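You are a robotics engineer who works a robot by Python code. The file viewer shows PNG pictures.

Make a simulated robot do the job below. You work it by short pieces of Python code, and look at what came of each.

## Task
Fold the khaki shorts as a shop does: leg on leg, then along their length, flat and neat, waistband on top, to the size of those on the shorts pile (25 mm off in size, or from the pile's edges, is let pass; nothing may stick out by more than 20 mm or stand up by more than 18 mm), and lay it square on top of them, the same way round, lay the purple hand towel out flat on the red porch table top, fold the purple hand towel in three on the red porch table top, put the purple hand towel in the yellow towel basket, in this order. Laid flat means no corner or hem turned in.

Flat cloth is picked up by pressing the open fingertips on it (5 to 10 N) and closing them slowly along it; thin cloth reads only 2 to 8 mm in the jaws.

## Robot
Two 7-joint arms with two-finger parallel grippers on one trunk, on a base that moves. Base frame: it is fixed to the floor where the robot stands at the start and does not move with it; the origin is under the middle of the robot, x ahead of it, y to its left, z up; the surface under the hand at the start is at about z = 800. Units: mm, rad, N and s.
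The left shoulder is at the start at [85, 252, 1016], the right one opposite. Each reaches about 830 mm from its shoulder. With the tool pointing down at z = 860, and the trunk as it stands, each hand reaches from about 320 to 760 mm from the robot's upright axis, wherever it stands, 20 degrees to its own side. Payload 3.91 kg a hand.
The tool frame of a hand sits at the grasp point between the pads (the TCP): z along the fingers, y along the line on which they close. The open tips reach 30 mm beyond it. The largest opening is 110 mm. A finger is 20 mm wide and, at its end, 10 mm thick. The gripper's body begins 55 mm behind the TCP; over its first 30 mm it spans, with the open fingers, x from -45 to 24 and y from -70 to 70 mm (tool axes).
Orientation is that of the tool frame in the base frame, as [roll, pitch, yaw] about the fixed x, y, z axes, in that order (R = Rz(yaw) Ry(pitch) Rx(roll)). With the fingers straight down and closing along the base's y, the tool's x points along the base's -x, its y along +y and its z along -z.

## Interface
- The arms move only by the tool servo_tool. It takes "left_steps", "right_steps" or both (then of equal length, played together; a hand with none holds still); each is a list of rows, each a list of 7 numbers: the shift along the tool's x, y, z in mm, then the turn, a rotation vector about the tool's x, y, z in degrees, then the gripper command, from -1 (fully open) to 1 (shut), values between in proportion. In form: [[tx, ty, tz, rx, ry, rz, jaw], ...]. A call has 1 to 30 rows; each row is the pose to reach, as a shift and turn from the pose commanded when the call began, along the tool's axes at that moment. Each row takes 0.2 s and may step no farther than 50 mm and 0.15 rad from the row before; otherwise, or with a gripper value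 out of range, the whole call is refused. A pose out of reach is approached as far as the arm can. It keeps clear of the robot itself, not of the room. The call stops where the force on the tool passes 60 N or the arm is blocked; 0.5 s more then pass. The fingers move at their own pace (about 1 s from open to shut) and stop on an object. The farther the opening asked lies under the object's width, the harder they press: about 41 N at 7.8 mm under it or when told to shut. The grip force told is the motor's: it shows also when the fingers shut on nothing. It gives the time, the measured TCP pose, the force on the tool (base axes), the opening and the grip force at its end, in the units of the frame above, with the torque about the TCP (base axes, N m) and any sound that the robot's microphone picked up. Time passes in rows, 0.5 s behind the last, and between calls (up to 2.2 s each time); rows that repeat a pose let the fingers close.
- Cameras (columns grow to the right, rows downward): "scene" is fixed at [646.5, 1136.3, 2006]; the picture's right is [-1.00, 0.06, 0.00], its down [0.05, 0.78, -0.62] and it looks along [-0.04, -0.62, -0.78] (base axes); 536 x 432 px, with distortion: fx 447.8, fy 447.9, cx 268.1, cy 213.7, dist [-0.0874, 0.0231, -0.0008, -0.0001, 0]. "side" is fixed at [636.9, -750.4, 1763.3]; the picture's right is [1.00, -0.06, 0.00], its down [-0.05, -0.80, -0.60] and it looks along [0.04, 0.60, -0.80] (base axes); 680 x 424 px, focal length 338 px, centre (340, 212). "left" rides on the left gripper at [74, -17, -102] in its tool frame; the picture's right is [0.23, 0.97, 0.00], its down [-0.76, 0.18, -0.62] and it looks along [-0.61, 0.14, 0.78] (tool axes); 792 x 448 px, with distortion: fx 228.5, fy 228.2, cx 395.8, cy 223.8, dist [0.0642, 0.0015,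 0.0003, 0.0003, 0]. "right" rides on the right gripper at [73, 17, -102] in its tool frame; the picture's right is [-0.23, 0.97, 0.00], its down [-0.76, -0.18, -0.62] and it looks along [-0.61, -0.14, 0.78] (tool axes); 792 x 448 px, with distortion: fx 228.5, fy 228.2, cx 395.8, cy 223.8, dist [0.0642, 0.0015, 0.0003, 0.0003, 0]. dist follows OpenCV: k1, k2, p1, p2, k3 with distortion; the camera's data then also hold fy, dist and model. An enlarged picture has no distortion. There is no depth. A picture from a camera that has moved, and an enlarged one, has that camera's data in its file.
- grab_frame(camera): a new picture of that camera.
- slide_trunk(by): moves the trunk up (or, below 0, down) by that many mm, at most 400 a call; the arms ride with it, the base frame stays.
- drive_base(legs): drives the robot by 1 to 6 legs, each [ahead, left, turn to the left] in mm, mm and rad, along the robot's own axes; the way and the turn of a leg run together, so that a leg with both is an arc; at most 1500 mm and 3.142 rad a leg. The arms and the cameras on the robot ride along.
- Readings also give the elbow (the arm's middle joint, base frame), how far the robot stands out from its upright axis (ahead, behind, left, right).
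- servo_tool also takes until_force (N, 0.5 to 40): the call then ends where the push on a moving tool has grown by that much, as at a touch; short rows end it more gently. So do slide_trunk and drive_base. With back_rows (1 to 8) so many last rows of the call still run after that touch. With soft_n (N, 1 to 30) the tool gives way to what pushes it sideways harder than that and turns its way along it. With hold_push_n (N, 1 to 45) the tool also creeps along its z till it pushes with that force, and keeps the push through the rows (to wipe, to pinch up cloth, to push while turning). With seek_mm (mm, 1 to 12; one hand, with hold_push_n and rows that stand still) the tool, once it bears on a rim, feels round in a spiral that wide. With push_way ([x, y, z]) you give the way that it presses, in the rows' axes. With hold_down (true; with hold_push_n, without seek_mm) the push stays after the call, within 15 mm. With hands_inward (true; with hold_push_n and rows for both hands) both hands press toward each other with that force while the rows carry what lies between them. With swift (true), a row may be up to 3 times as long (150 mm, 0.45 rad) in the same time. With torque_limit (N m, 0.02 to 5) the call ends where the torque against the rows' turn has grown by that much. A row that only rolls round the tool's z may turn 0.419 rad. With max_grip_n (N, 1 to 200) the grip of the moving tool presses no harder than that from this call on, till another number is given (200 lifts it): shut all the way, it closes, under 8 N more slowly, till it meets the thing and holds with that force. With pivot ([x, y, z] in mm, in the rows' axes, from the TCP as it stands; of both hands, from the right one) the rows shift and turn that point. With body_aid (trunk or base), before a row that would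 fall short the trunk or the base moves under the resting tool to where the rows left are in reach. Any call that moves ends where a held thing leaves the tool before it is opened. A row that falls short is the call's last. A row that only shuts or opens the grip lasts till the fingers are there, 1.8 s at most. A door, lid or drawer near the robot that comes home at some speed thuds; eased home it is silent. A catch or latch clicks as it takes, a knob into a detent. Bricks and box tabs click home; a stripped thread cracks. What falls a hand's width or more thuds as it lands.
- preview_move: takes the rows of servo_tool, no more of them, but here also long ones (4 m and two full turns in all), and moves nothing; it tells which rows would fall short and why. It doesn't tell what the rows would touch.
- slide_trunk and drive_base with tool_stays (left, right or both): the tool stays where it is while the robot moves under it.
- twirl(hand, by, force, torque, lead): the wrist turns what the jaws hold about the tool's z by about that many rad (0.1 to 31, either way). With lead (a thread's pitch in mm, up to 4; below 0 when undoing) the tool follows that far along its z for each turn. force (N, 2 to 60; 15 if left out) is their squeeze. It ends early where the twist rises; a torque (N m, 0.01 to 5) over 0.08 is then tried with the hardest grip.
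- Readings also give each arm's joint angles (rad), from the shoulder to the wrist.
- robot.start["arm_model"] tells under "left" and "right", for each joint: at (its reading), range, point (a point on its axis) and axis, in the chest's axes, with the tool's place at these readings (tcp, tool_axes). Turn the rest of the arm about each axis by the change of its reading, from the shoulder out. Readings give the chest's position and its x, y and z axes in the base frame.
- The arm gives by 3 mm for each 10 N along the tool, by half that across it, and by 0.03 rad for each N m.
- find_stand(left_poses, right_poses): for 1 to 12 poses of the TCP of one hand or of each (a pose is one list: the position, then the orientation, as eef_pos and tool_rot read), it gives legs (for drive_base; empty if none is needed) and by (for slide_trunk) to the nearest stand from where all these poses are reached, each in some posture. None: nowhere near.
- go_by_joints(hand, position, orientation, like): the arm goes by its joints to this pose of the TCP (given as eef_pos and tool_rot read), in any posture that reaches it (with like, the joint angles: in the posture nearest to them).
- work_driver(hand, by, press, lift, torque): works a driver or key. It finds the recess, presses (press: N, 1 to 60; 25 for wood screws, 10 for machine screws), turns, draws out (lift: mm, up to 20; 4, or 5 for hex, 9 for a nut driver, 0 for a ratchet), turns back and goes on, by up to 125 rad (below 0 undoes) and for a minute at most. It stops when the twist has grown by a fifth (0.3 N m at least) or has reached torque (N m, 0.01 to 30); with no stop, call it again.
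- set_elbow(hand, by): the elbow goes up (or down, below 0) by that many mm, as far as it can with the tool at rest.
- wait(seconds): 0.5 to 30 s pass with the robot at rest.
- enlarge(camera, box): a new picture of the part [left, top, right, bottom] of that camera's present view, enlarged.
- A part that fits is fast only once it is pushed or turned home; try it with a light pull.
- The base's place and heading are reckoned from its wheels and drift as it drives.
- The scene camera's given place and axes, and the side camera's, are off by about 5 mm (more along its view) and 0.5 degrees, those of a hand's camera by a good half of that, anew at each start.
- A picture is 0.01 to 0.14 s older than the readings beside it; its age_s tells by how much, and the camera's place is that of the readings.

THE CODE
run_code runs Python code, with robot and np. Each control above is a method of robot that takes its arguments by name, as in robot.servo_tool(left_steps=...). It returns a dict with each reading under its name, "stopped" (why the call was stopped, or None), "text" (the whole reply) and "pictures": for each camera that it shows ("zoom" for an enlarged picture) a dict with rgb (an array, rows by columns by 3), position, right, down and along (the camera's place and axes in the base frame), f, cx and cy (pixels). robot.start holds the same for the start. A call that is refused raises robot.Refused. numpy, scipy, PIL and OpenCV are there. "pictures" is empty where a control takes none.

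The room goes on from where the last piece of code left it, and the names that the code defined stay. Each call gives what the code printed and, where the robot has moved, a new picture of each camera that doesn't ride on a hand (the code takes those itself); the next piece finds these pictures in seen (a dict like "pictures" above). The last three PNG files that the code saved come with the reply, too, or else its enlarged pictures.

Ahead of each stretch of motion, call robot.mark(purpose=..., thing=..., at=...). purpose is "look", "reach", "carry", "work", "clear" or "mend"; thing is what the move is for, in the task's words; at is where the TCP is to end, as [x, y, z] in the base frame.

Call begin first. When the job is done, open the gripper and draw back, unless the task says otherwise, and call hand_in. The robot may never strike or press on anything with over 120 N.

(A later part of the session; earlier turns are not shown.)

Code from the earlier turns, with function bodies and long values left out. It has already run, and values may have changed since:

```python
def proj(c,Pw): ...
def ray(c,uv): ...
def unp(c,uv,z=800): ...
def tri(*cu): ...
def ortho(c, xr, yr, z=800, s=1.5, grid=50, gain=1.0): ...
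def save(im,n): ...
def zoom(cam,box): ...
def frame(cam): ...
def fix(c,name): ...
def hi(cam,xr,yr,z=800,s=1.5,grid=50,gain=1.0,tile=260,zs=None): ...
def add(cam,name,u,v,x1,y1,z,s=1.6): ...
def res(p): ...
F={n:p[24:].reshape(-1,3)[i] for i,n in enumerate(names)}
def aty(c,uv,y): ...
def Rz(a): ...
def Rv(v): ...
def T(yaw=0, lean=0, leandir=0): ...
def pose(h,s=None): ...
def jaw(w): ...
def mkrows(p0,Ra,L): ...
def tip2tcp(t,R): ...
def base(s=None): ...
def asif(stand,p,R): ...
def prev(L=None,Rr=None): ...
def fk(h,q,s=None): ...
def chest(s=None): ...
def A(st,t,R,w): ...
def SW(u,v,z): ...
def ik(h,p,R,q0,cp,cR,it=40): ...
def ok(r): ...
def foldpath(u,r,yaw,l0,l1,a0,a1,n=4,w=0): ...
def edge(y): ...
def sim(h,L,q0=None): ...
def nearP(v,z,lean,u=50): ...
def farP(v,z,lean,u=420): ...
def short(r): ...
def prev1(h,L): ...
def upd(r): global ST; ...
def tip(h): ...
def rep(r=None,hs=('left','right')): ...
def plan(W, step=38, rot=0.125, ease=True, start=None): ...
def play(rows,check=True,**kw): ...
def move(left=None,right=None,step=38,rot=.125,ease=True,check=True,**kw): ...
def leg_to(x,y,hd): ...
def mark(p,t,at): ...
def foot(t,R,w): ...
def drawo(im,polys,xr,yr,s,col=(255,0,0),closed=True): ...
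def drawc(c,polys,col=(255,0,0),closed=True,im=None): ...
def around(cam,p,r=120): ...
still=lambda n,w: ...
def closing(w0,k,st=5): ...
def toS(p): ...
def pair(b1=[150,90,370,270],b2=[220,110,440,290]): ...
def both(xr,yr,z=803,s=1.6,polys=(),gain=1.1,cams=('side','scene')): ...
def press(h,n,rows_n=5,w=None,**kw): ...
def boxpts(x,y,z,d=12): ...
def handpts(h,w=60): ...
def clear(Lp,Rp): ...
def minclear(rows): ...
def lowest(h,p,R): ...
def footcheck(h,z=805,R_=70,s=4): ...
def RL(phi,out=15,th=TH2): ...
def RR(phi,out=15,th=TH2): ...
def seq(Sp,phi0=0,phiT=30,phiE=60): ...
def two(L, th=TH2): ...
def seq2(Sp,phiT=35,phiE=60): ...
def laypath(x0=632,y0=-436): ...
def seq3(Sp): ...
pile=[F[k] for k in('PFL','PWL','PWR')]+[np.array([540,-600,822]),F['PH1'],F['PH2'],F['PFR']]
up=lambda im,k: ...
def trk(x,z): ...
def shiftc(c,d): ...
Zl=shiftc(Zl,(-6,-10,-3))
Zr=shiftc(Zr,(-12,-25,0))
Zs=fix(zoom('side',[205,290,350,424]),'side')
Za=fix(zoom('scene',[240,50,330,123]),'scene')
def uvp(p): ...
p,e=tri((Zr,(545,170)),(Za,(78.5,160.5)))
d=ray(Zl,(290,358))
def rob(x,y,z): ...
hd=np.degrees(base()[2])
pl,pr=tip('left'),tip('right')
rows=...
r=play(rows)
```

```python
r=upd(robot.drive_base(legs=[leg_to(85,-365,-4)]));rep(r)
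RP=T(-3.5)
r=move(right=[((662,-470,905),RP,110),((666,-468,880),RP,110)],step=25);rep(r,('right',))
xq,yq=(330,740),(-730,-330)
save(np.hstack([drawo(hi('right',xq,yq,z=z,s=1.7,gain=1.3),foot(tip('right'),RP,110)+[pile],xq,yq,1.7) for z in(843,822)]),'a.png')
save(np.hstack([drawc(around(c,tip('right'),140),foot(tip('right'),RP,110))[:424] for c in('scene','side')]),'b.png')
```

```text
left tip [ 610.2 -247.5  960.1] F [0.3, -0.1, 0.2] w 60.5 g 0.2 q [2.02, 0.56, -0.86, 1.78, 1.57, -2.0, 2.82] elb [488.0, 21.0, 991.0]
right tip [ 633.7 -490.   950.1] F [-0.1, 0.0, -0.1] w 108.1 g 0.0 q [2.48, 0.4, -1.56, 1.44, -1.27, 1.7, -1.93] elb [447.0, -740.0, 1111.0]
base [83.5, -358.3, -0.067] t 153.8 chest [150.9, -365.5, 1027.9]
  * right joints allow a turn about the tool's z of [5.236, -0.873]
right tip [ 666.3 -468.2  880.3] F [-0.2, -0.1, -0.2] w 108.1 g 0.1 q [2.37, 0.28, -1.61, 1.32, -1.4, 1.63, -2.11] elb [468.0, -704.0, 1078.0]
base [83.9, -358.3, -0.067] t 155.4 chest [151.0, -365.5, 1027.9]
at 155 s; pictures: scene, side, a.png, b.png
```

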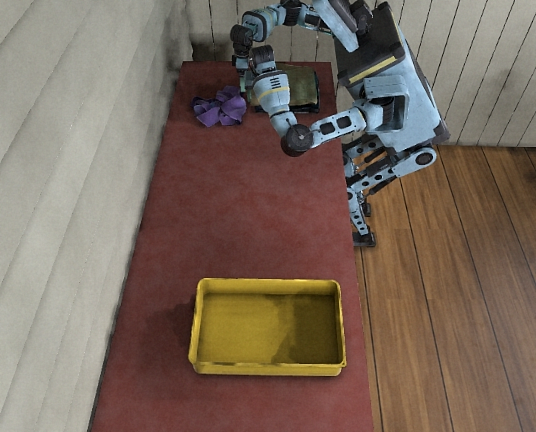

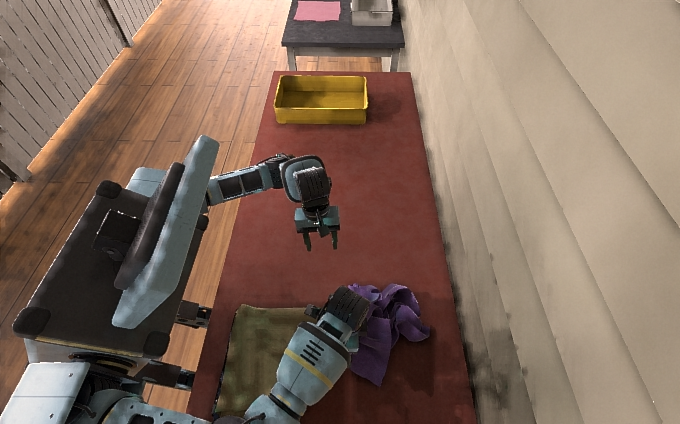

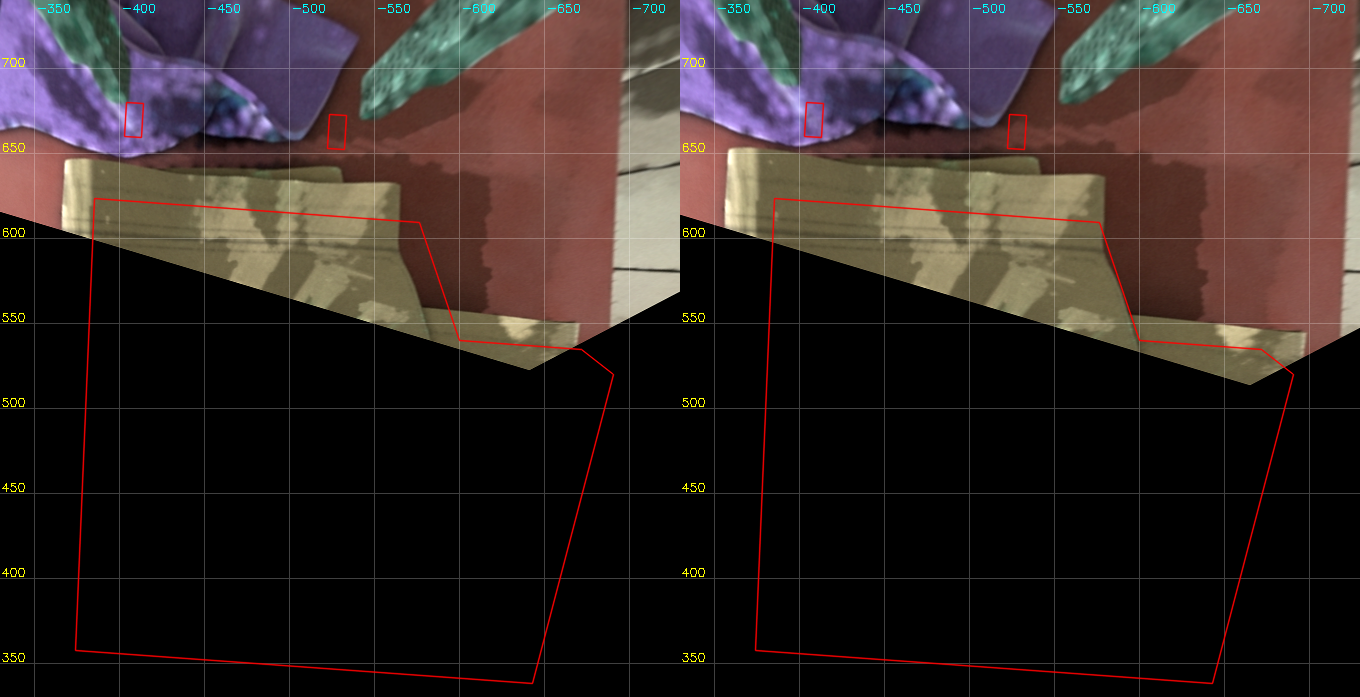

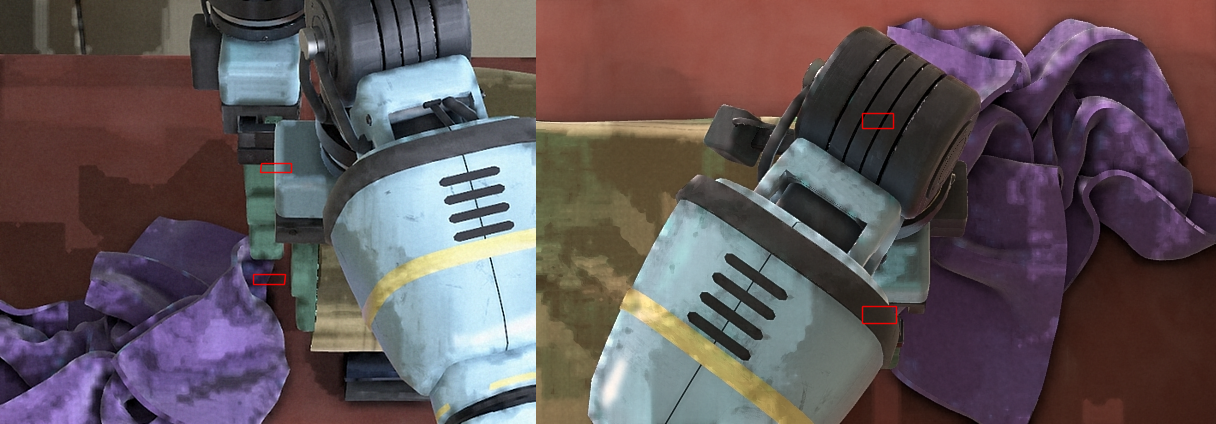

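```python
RP=T(-3.5,6,270-3.5)
print([round(f[:,2].mean()) for f in foot(np.array([0,0,820.]),RP,108)],[round(f[:,1].mean()) for f in foot(np.array([0,0,820.]),RP,108)])
mark('work','khaki shorts',(636,-468,858))
r=move(right=[((667,-469,845),RP,110),((666,-469,819),RP,110)],step=18);rep(r,('right',))
r=move(right=[((656,-468.5,821),RP,110),((645,-468,827),RP,110),((635.5,-467.5,829),RP,110)],step=5,until_force=5);rep(r,('right',))
t=tip('right')
r=move(right=[(t+[7,0,4],RP,110),(t+[10,0,45],RP,110),(t+[-40,-40,110],T(-3.5),110)],step=25);rep(r,('right',))
xp,yp=(280,720),(-740,-320)
save(both(xp,yp,z=843,s=1.7,polys=[pile],cams=('side','scene')),'a.png')
save(drawo(hi('right',xp,yp,z=843,s=1.7,gain=1.3),[np.array(pile)+[4,26,0]],xp,yp,1.7),'b.png')
```

```text
[814, 826] [-59, 59]
  * right joints allow a turn about the tool's z of [5.236, -0.873]
right tip [ 666.1 -468.5  818.7] F [-0.2, 0.1, -0.3] w 108.1 g 0.1 q [2.25, 0.36, -1.61, 1.39, -1.44, 1.48, -2.12] elb [466.0, -728.0, 1037.0]
base [83.9, -358.3, -0.067] t 157.1 chest [151.0, -365.5, 1027.9]
  * right joints allow a turn about the tool's z of [5.061, -0.873]
right tip [ 635.8 -468.2  829.6] F [0.5, -0.1, -0.3] w 108.1 g 0.1 q [2.29, 0.42, -1.63, 1.55, -1.43, 1.46, -2.01] elb [458.0, -746.0, 1049.0]
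base [83.9, -358.3, -0.067] t 159.2 chest [151.3, -365.7, 1027.1]
  * right joints allow a turn about the tool's z of [5.236, -1.047]
right tip [ 595.8 -507.6  939.7] F [-0.1, 0.0, -0.2] w 108.1 g 0.1 q [2.49, 0.48, -1.56, 1.64, -1.28, 1.71, -1.97] elb [436.0, -765.0, 1111.0]
base [83.9, -358.3, -0.066] t 161.3 chest [151.1, -365.6, 1028.7]
at 161 s; pictures: scene, side, a.png, b.png
```

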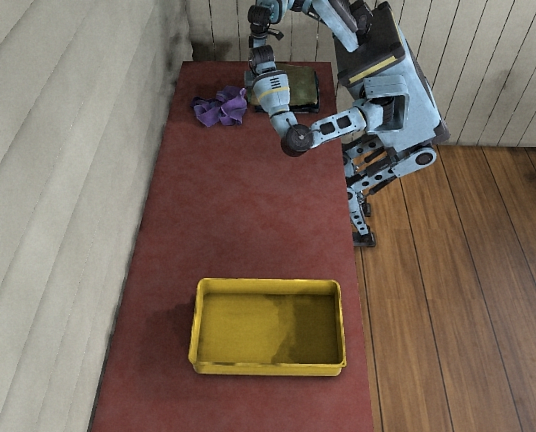

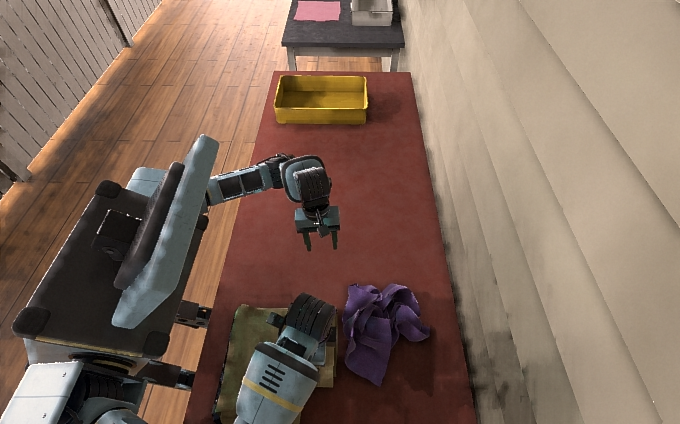

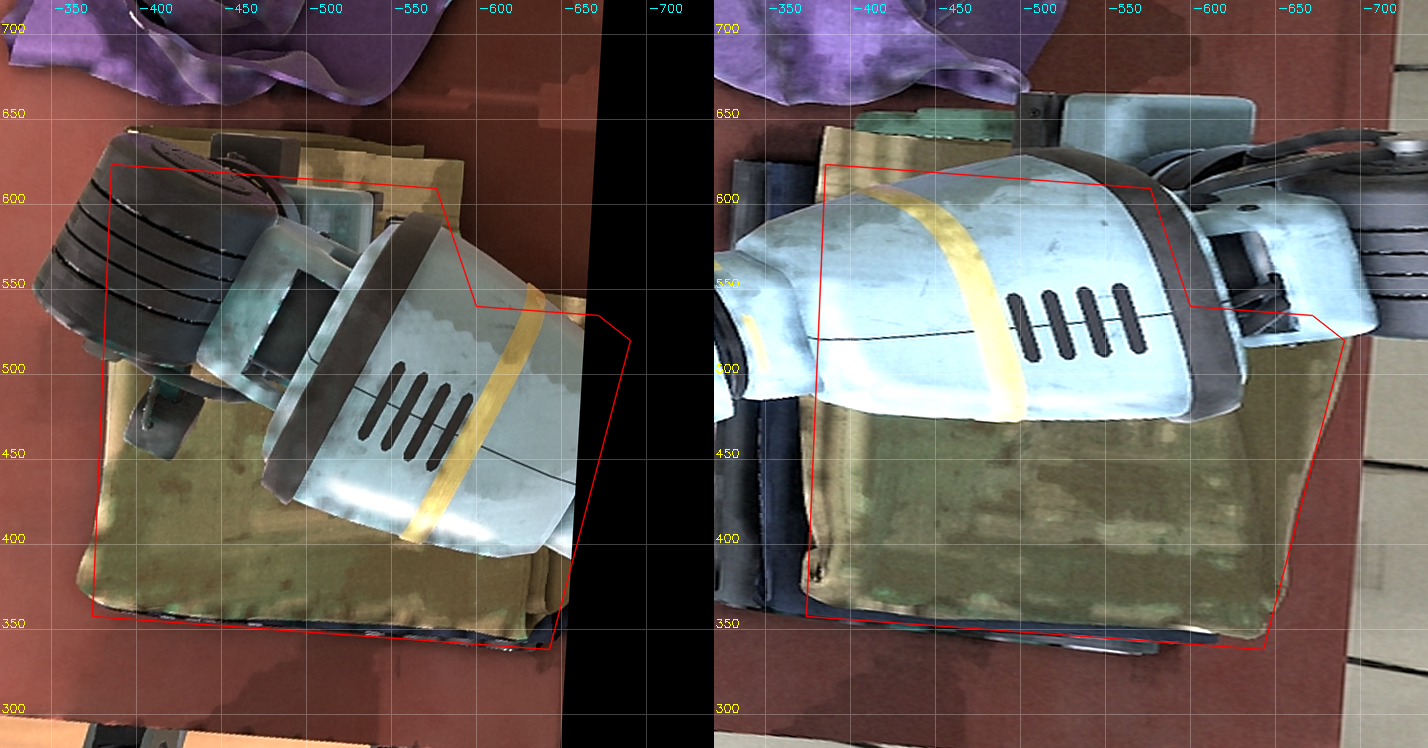

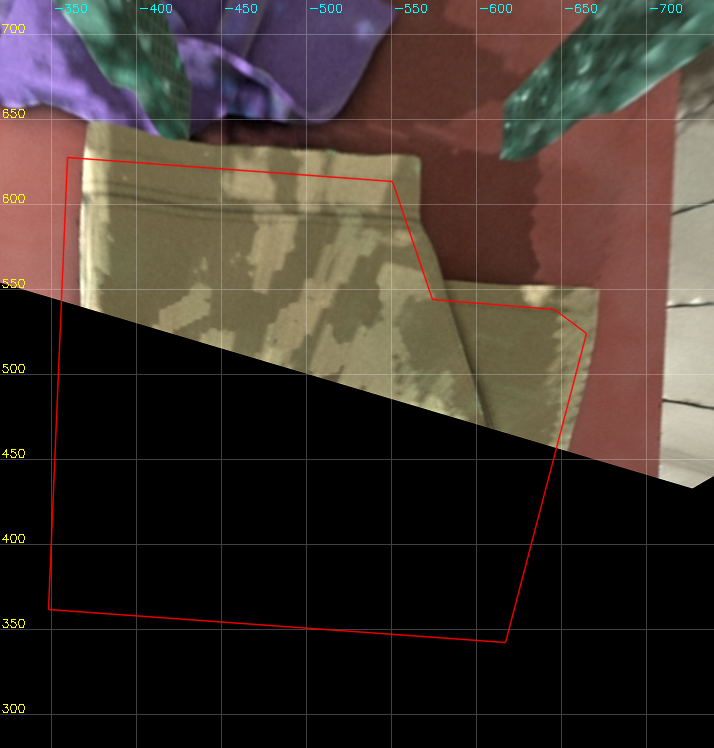

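```python
for x,ln in[(405,0),(405,10),(420,0),(420,10),(440,0)]:
    RP=T(-3.5,ln,-3.5)
    L=[((x+30,-474,900),RP,110),((x,-474,862),RP,110),((x,-474,836),RP,110),((x-15,-473,836),RP,110),((x-5,-473,890),RP,110)]
    print(x,ln,prev1('right',[(tip2tcp(t,R),R,w) for t,R,w in L]))
```

```text
405 0 []
405 10 []
420 0 []
420 10 []
440 0 []
at 161 s; pictures: scene, side
```

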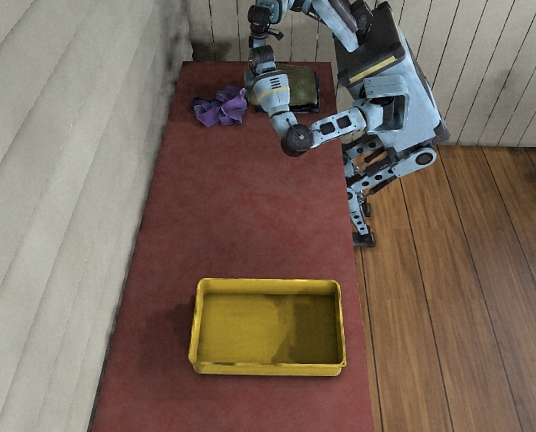

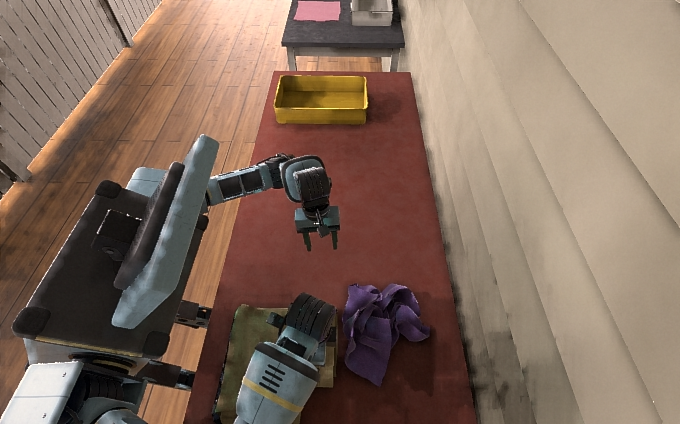

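```python
RP=T(-3.5)
mark('work','khaki shorts',(386,-473,866))
r=move(right=[((440,-478,905),RP,110),((404,-474,866),RP,110),((401,-474,846),RP,110)],step=30)
r=press('right',5,7);rep(r,('right',))
t=tip('right')
r=move(right=[(t+[-16,1,0],RP,110)],step=4,hold_push_n=5);rep(r,('right',))
t=tip('right')
r=move(right=[(t+[0,0,30],RP,110),(t+[40,-10,110],RP,110)],step=28);rep(r,('right',))
save(both(xp,yp,z=843,s=1.7,polys=[pile],cams=('side','scene')),'a.png')
save(drawo(hi('right',xp,yp,z=843,s=1.7,gain=1.3),[np.array(pile)+[4,26,0]],xp,yp,1.7),'b.png')
```

```text
* left_mean force [0.26, 0.01, 0.08]
  * right_mean force [-0.17, 0.06, 2.14]
  * right joints allow a turn about the tool's z of [4.363, -1.745]
right tip [ 400.8 -473.5  841.9] F [0.0, 0.2, 3.6] w 108.1 g 0.1 q [2.41, 0.53, -1.62, 2.39, -1.38, 1.47, -1.31] elb [435.0, -780.0, 1086.0]
base [83.9, -358.3, -0.067] t 165.3 chest [150.8, -365.6, 1029.0]
  * right joints allow a turn about the tool's z of [4.363, -1.745]
right tip [ 386.3 -472.5  841.9] F [2.5, -0.5, 3.7] w 108.1 g 0.1 q [2.42, 0.51, -1.61, 2.43, -1.38, 1.47, -1.24] elb [438.0, -774.0, 1089.0]
base [83.9, -358.3, -0.067] t 167.2 chest [151.1, -365.8, 1028.9]
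NOT RUN right hand would fall short: row 4, 5, 6, 7 (row 4: the arm would meet the robot's body; short by 23.0 mm and 0.0 rad; another posture of the arm reaches the last pose; with body_aid the robot looks for a place from which the rows are in reach)
Traceback (most recent call last):
  File "code63", line 9, in <module>
    r=move(right=[(t+[0,0,30],RP,110),(t+[40,-10,110],RP,110)],step=28);rep(r,('right',))
  File "code13", line 56, in move
    return play(plan(W,step,rot,ease),check,**kw)
  File "code13", line 49, in play
    if short(pv): print('NOT RUN',pv['text']);raise RuntimeError('preview')
                                              ^^^^^^^^^^^^^^^^^^^^^^^^^^^^^
RuntimeError: preview
at 167 s; pictures: scene, side
```

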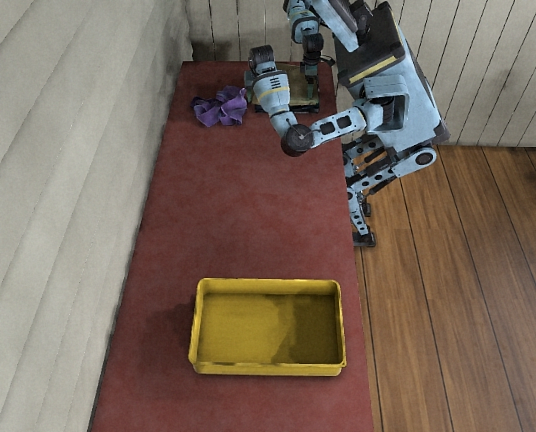

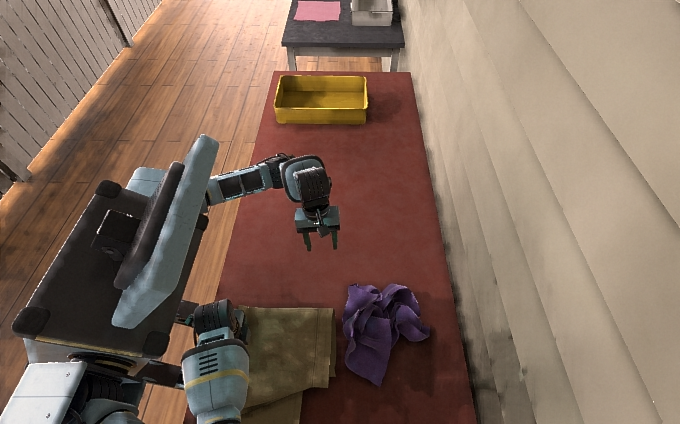

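```python
save(both(xp,yp,z=843,s=1.7,polys=[pile],cams=('side',)),'c.png')
t=tip('right')
mark('clear','khaki shorts',(700,-440,990))
r=move(right=[(t+[2,0,22],RP,110),(t+[70,0,62],RP,110),((640,-470,965),T(-3.5,8,180),90)],step=32);rep(r,('right',))
save(both(xp,yp,z=843,s=1.7,polys=[pile],cams=('side','scene')),'a.png')
save(drawo(hi('right',xp,yp,z=843,s=1.7,gain=1.3),[np.array(pile)+[4,26,0]],xp,yp,1.7),'b.png')
```

```text
* right joints allow a turn about the tool's z of [5.061, -0.873]
right tip [ 638.8 -470.8  962.4] F [-0.1, 0.0, 0.0] w 90.1 g 0.0 q [2.52, 0.36, -1.55, 1.51, -1.39, 1.67, -1.99] elb [448.0, -728.0, 1123.0]
base [83.9, -358.3, -0.067] t 170.3 chest [151.1, -365.7, 1028.2]
at 170 s; pictures: scene, side, c.png, a.png, b.png
```

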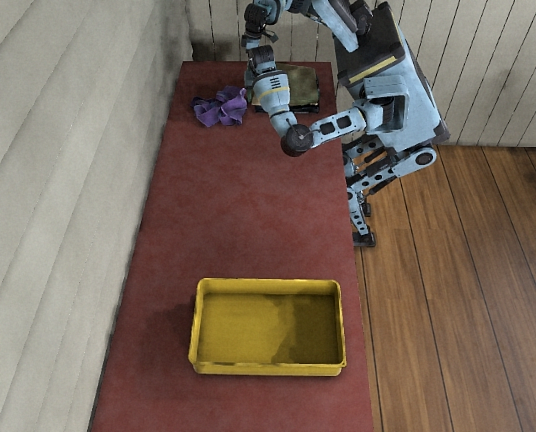

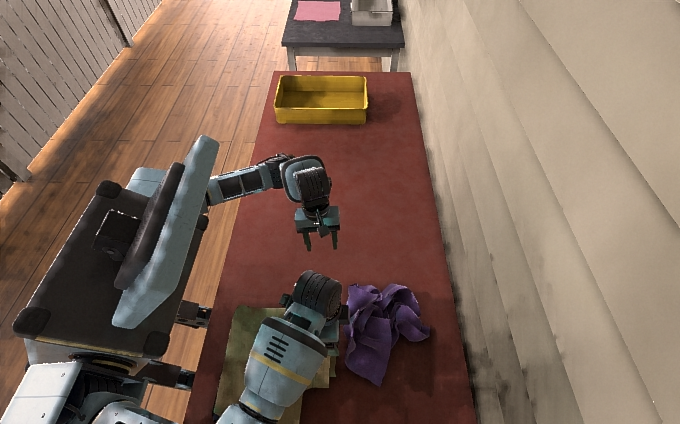

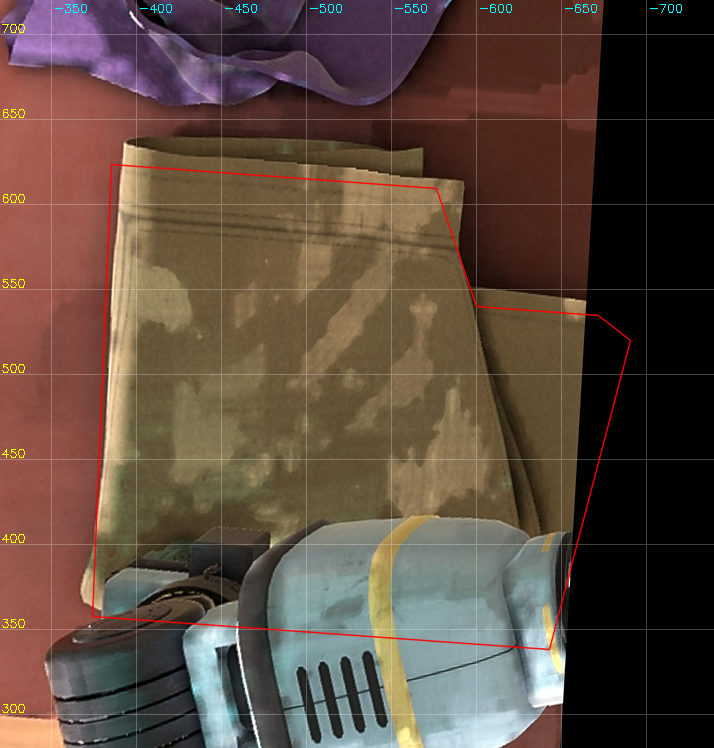

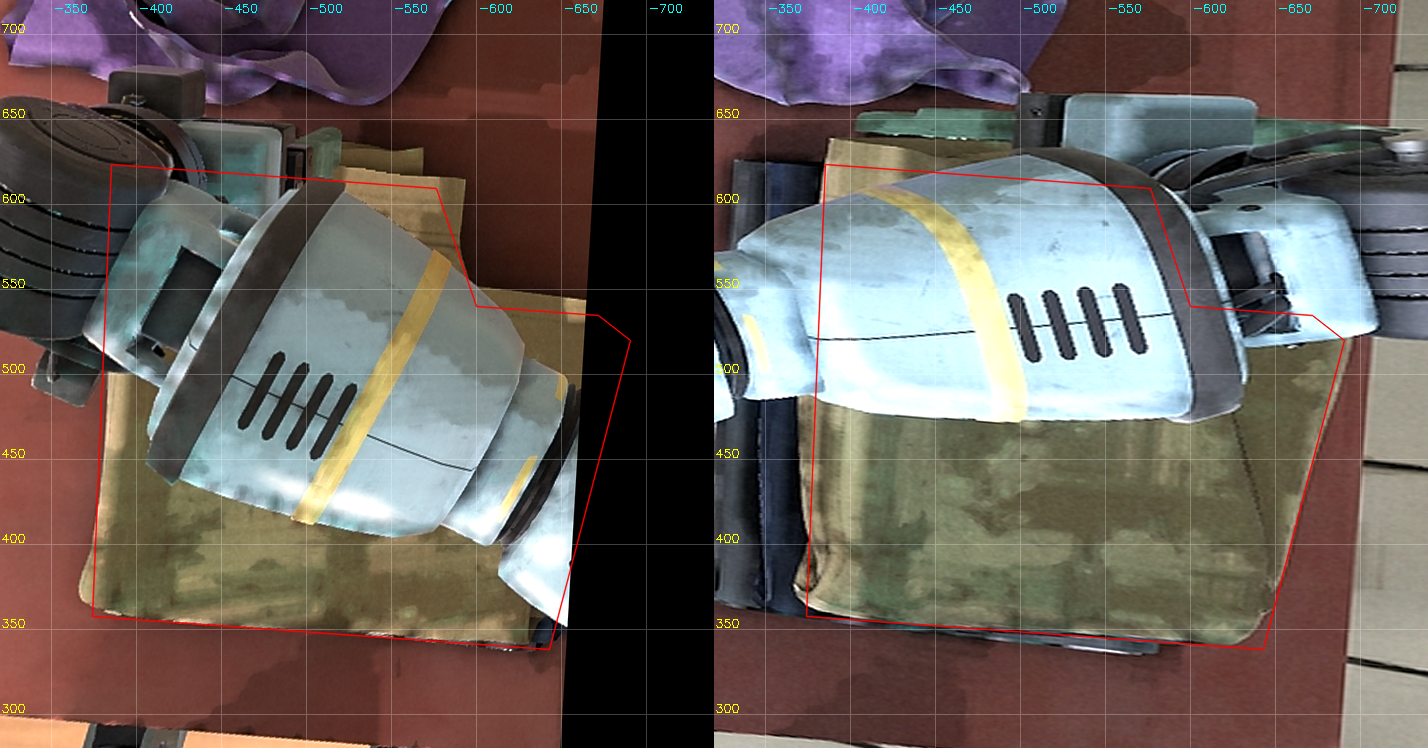

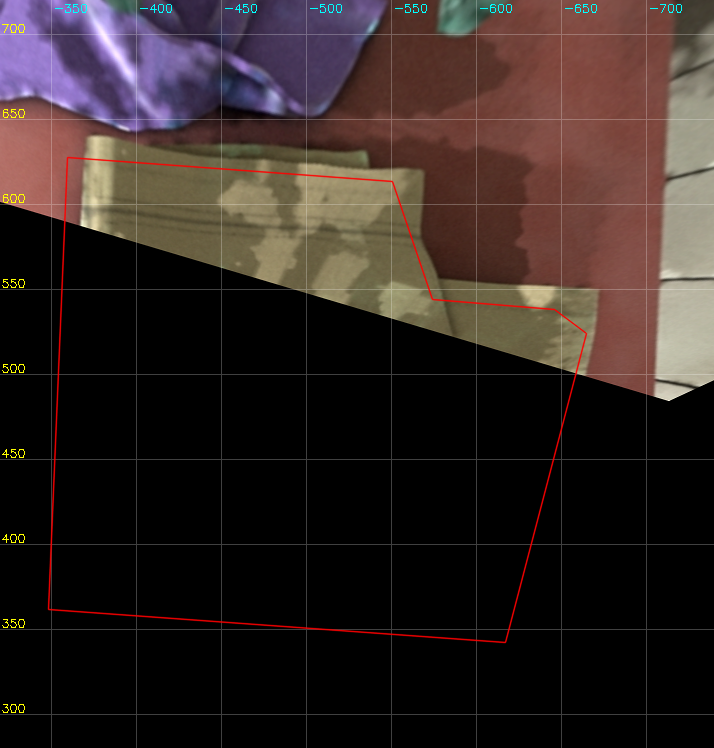

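```python
RP=T(-3.5)
mark('reach','khaki shorts',(395,-612,915))
r=move(right=[((500,-570,935),RP,30),((398,-612,885),RP,0)],step=34);rep(r,('right',))
xq,yq=(320,520),(-690,-540)
save(np.hstack([drawo(hi('right',xq,yq,z=843,s=4,gain=1.5,grid=25),foot(tip('right'),RP,0),xq,yq,4),drawo(hi('scene',(316,516),(-716,-566),z=843,s=4,gain=1.3,grid=25),[],xq,yq,4)]),'a.png')
save(zoom('right',[250,0,560,230])['rgb'],'b.png')
```

```text
* right joints allow a turn about the tool's z of [4.712, -1.222]
right tip [ 397.6 -610.4  884.6] F [-0.2, 0.0, 0.2] w 0.0 g 31.3 q [2.47, 1.07, -1.51, 2.49, -1.24, 1.64, -1.7] elb [311.0, -906.0, 1071.0]
base [83.9, -358.3, -0.066] t 173.0 chest [151.4, -365.6, 1027.9]
at 173 s; pictures: scene, side, a.png, b.png
```

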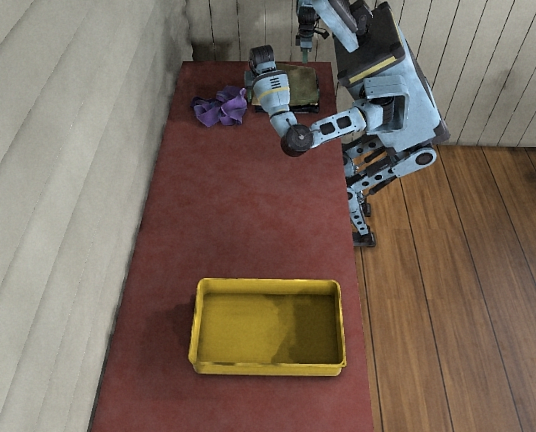

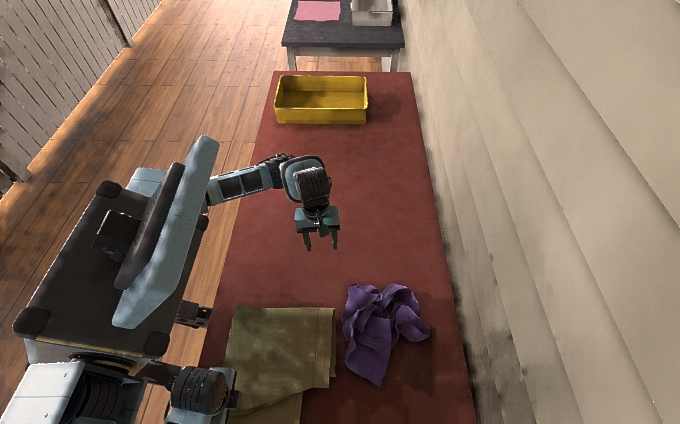

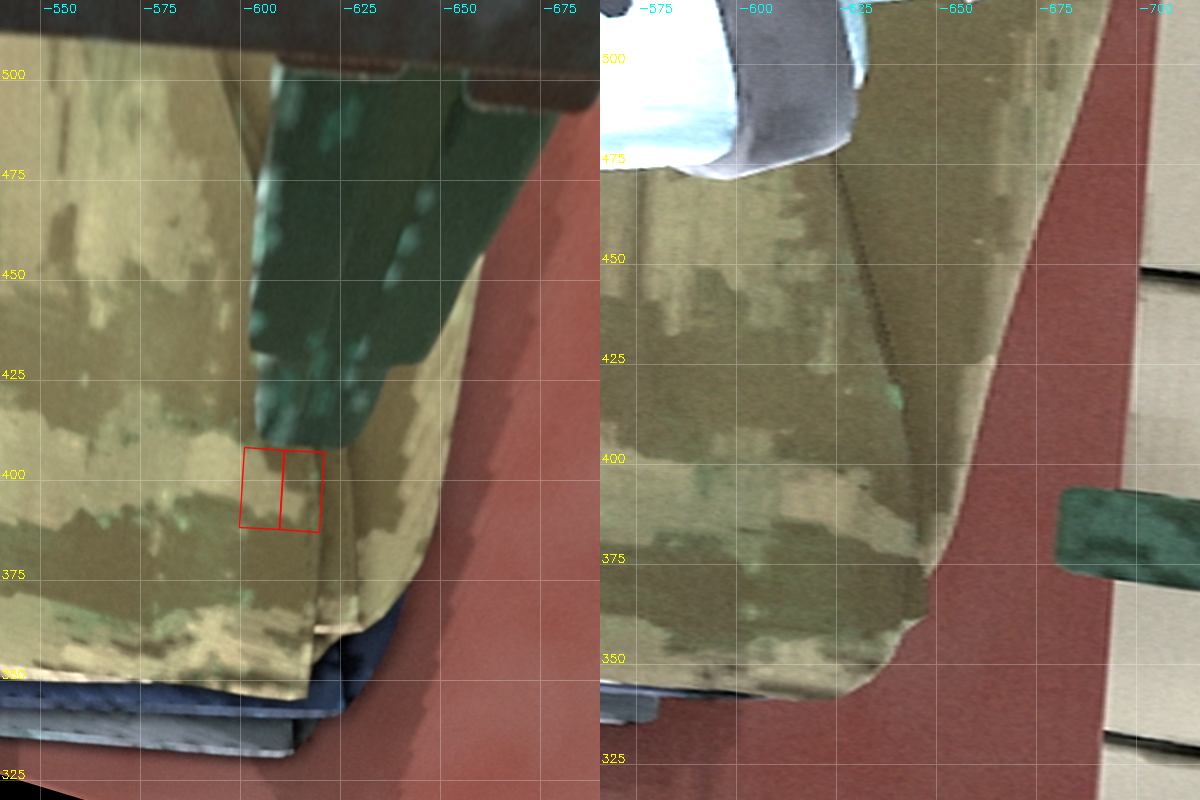

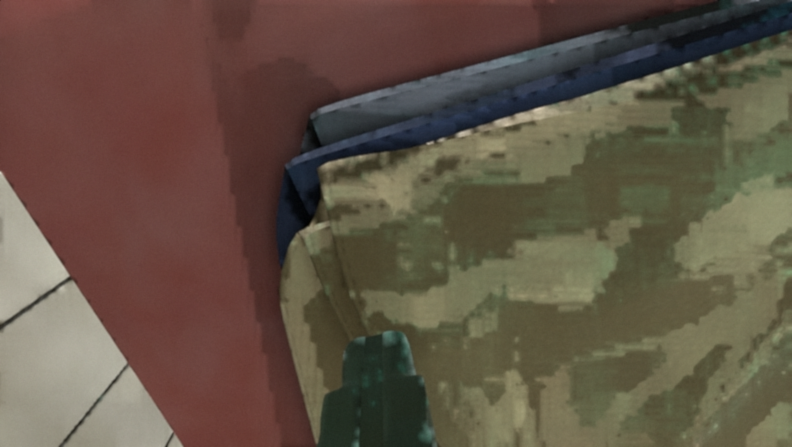

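```python
mark('work','khaki shorts',(380,-631,868))
r=move(right=[((396,-631,862),RP,0),((395,-631.5,843),RP,0)],step=16)
r=press('right',3,7);rep(r,('right',))
t=tip('right')
r=move(right=[(t+[-15,0,0],RP,0)],step=4,hold_push_n=3);rep(r,('right',))
save(both(xp,yp,z=835,s=1.7,polys=[pile],cams=('side',)),'c.png')
save(zoom('right',[250,0,560,230])['rgb'],'b.png')
```

```text
NOT RUN right hand would fall short: row 4, 5, 6 (row 4: joint 4 at its end (1 is at the shoulder); short by 11.0 mm and 0.0 rad; the last pose is in reach with the trunk moved by -100.0 mm; with body_aid the robot looks for a place from which the rows are in reach)
Traceback (most recent call last):
  File "code66", line 3, in <module>
    r=move(right=[((396,-631,862),RP,0),((395,-631.5,843),RP,0)],step=16)
  File "code13", line 56, in move
    return play(plan(W,step,rot,ease),check,**kw)
  File "code13", line 49, in play
    if short(pv): print('NOT RUN',pv['text']);raise RuntimeError('preview')
                                              ^^^^^^^^^^^^^^^^^^^^^^^^^^^^^
RuntimeError: preview
at 173 s; pictures: scene, side
```

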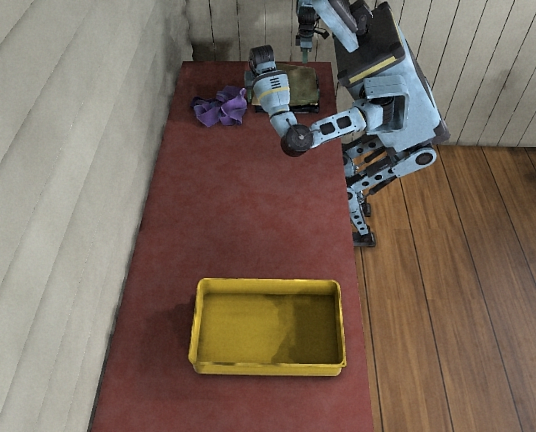

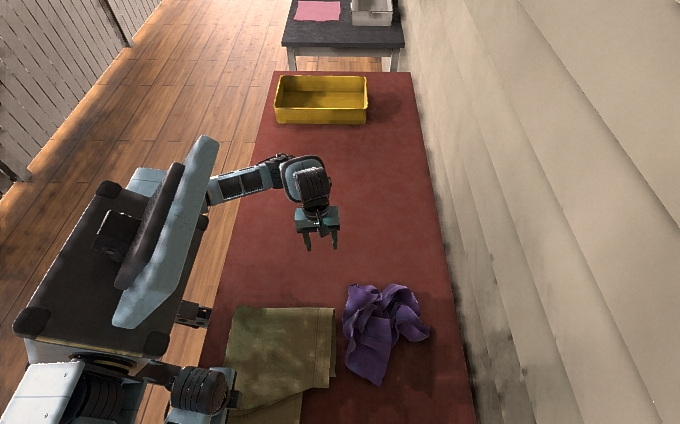

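```python
RP=T(-3.5,14,-3.5)
mark('work','khaki shorts',(378,-631,868))
r=move(right=[((392,-629,866),RP,0),((388,-631.5,845),RP,0)],step=16)
r=press('right',3,7);rep(r,('right',))
t=tip('right')
r=move(right=[(t+[-15,0,0],RP,0)],step=4,hold_push_n=3);rep(r,('right',))
save(both(xp,yp,z=835,s=1.7,polys=[pile],cams=('side',)),'c.png')
save(zoom('right',[250,0,560,230])['rgb'],'b.png')
```

```text
* left_mean force [0.36, -0.17, 0.2]
  * right_mean force [0.24, 0.01, 0.36]
  * right joints allow a turn about the tool's z of [4.887, -1.222]
right tip [ 386.9 -631.2  839.1] F [1.0, 0.0, 2.1] w 0.0 g 31.7 q [2.33, 1.11, -1.61, 2.39, -1.22, 1.66, -1.85] elb [306.0, -913.0, 1043.0]
base [83.9, -358.3, -0.066] t 176.1 chest [151.2, -365.6, 1028.6]
  * right joints allow a turn about the tool's z of [4.887, -1.222]
right tip [ 372.3 -631.5  839.1] F [2.2, 0.0, 2.0] w 0.0 g 31.8 q [2.33, 1.12, -1.6, 2.44, -1.21, 1.66, -1.82] elb [301.0, -916.0, 1043.0]
base [83.9, -358.3, -0.067] t 177.8 chest [151.3, -365.6, 1028.6]
at 178 s; pictures: scene, side, c.png, b.png
```

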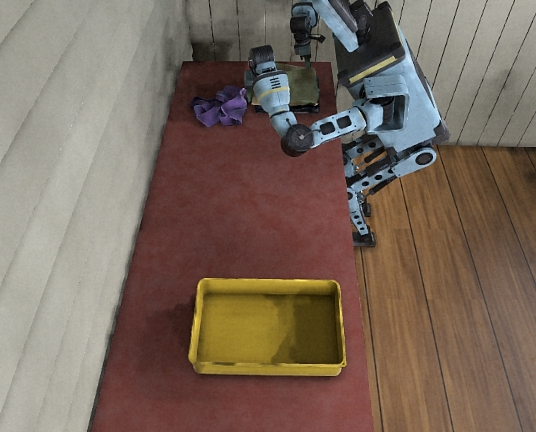

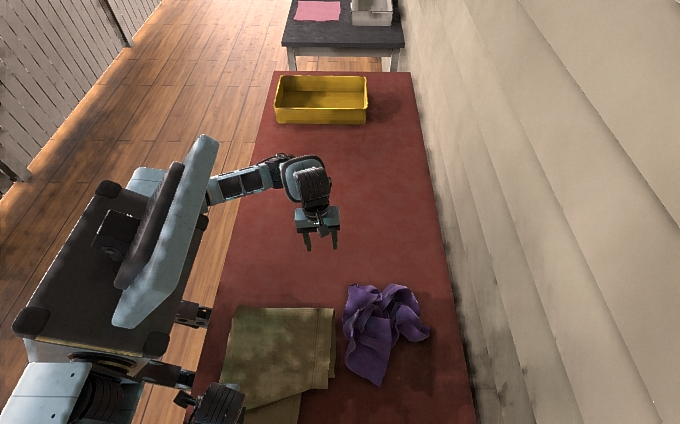

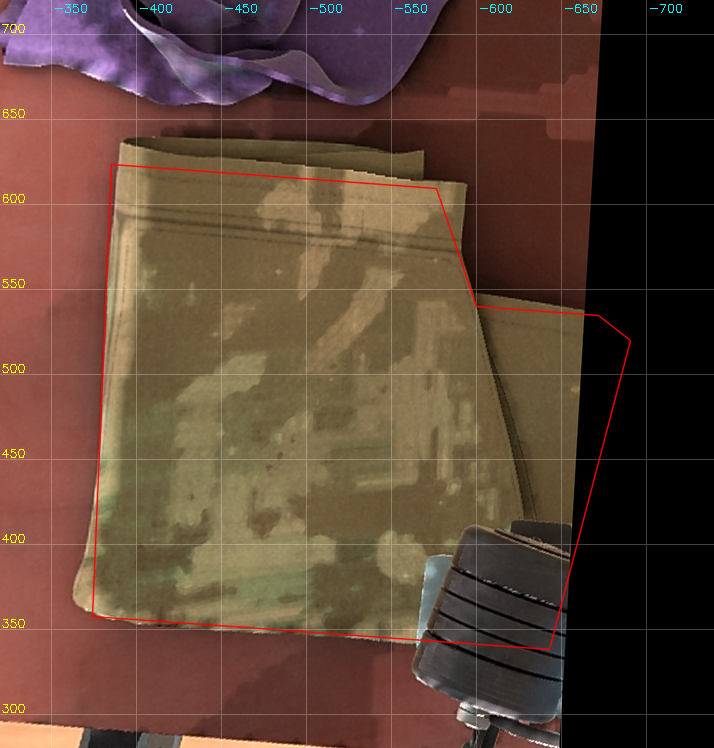

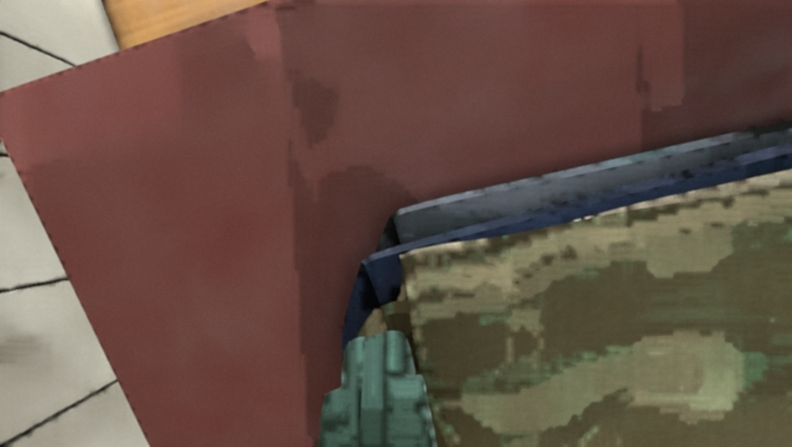

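```python
t=tip('right')
mark('clear','khaki shorts',(470,-660,960))
rows=plan({'right':[(t+[3,-2,24],RP,0),(t+[50,-20,75],T(-3.5,12,-20),30),((500,-665,965),T(-3.5,10,290),60)],
           'left':[(tip('left')+[4,6,0],pose('left')[1],60),(tip('left')+[30,60,20],pose('left')[1],60),((690,-90,1000),RL(4,12,0),60)]},step=32)
r=play({'right':rows['right']});rep(r,('right',))
Zs=fix(zoom('side',[205,290,350,424]),'side');Za=fix(zoom('scene',[240,50,330,123]),'scene')
save(up(Zs['rgb'],1.7),'b.png');save(up(Za['rgb'],2),'c.png')
save(frame('right')['rgb'],'a.png')
```

```text
* right joints allow a turn about the tool's z of [5.236, -0.873]
right tip [ 499.9 -665.3  964.6] F [-0.1, -0.3, -0.1] w 60.6 g 0.1 q [2.48, 1.07, -1.42, 1.96, -1.11, 1.8, -2.15] elb [308.0, -907.0, 1075.0]
base [83.8, -358.3, -0.067] t 180.2 chest [151.2, -365.6, 1027.4]
at 180 s; pictures: scene, side, b.png, c.png, a.png
```

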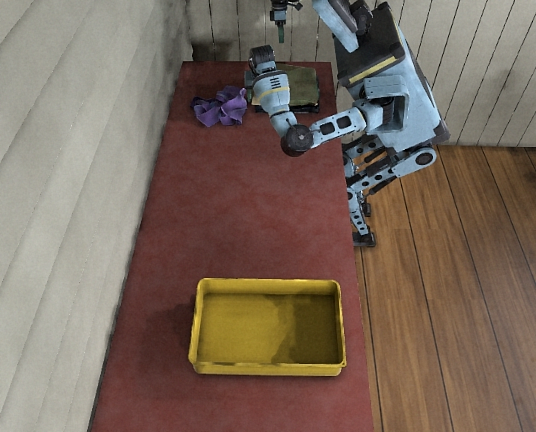

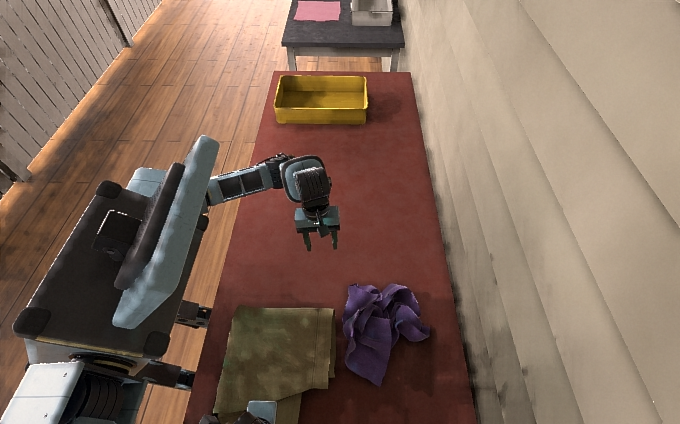

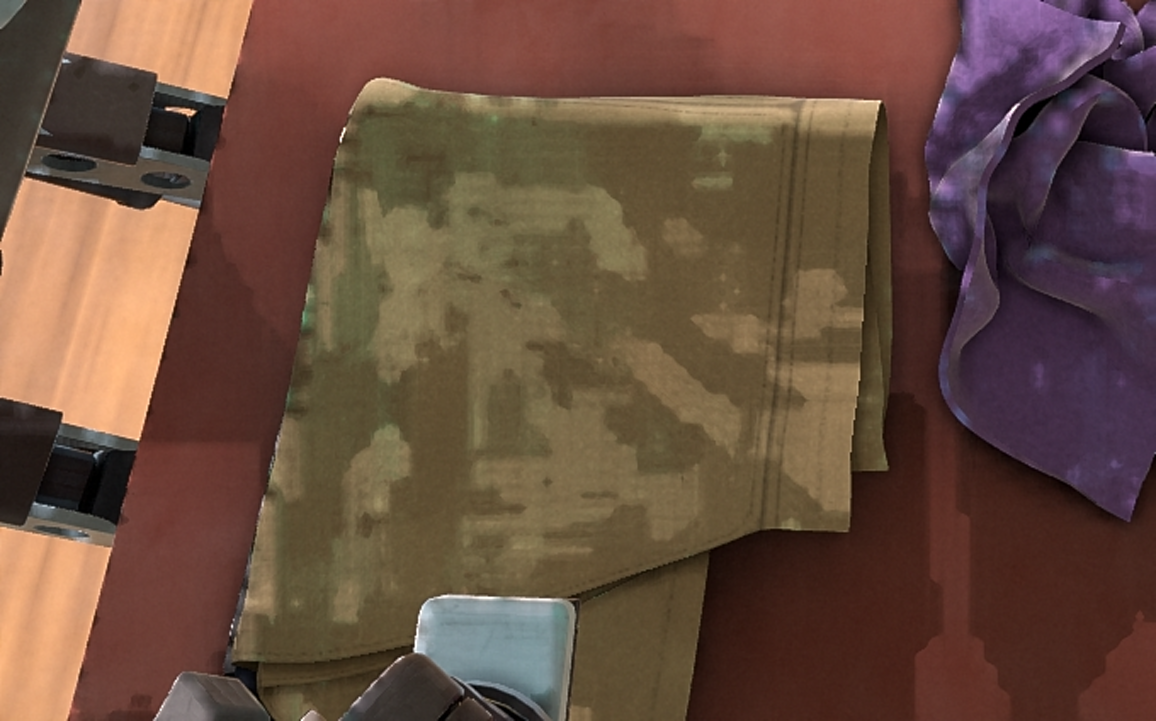

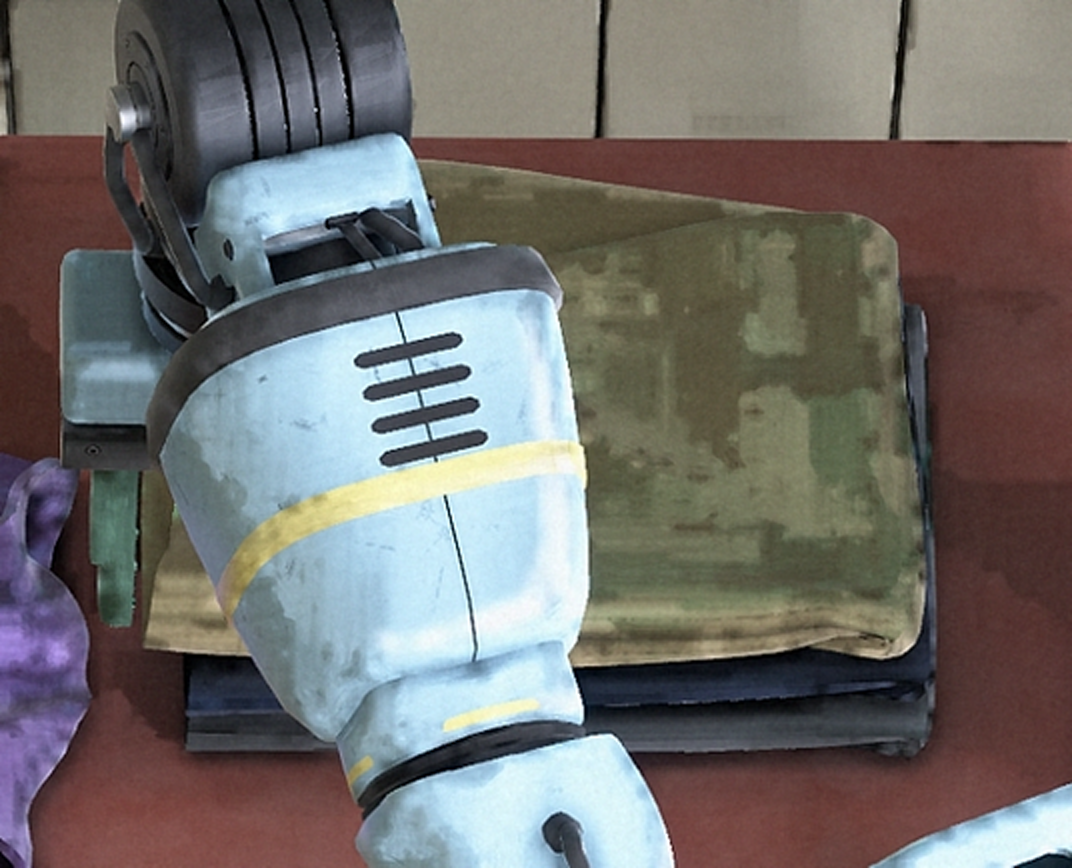

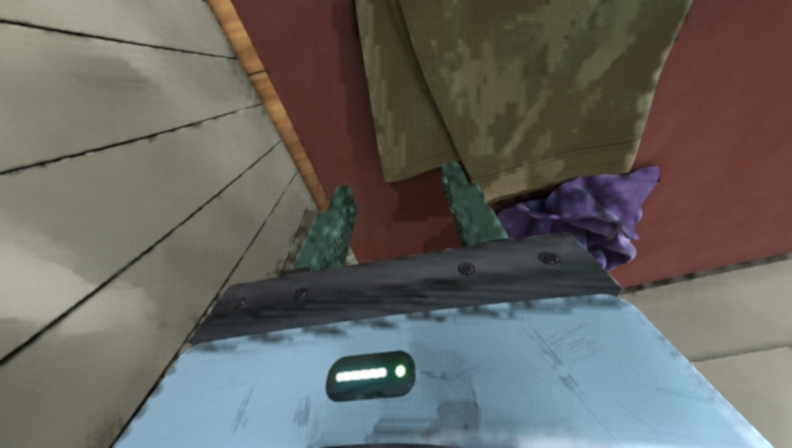

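```python
RQ=RL(0,10,-3.5)
mark('reach','khaki shorts',(575,-385,920))
rows=plan({'left':[((590,-340,930),RQ,70),((575,-385,893),RQ,80)]},step=28);print(minclear(rows))
r=play(rows);rep(r,('left',))
xq,yq=(440,700),(-500,-300)
Zl=frame('left')
save(np.hstack([drawo(hi('left',xq,yq,z=z,s=3,gain=1.4,grid=25),foot(tip('left'),RQ,80)+[pile],xq,yq,3) for z in(850,824)]),'a.png')
save(np.hstack([drawc(around(c,tip('left'),120),foot(tip('left'),RQ,80))[:424] for c in('scene','side')]),'b.png')
```

```text
150
  * left joints allow a turn about the tool's z of [5.934, 0.0]
left tip [ 574.6 -384.8  892.4] F [0.2, -0.2, 0.2] w 78.8 g 0.1 q [2.2, 0.34, -1.33, 1.71, 1.66, -1.64, 2.97] elb [512.0, -55.0, 1033.0]
base [83.9, -358.3, -0.066] t 182.1 chest [151.0, -365.8, 1028.5]
at 182 s; pictures: scene, side, a.png, b.png
```

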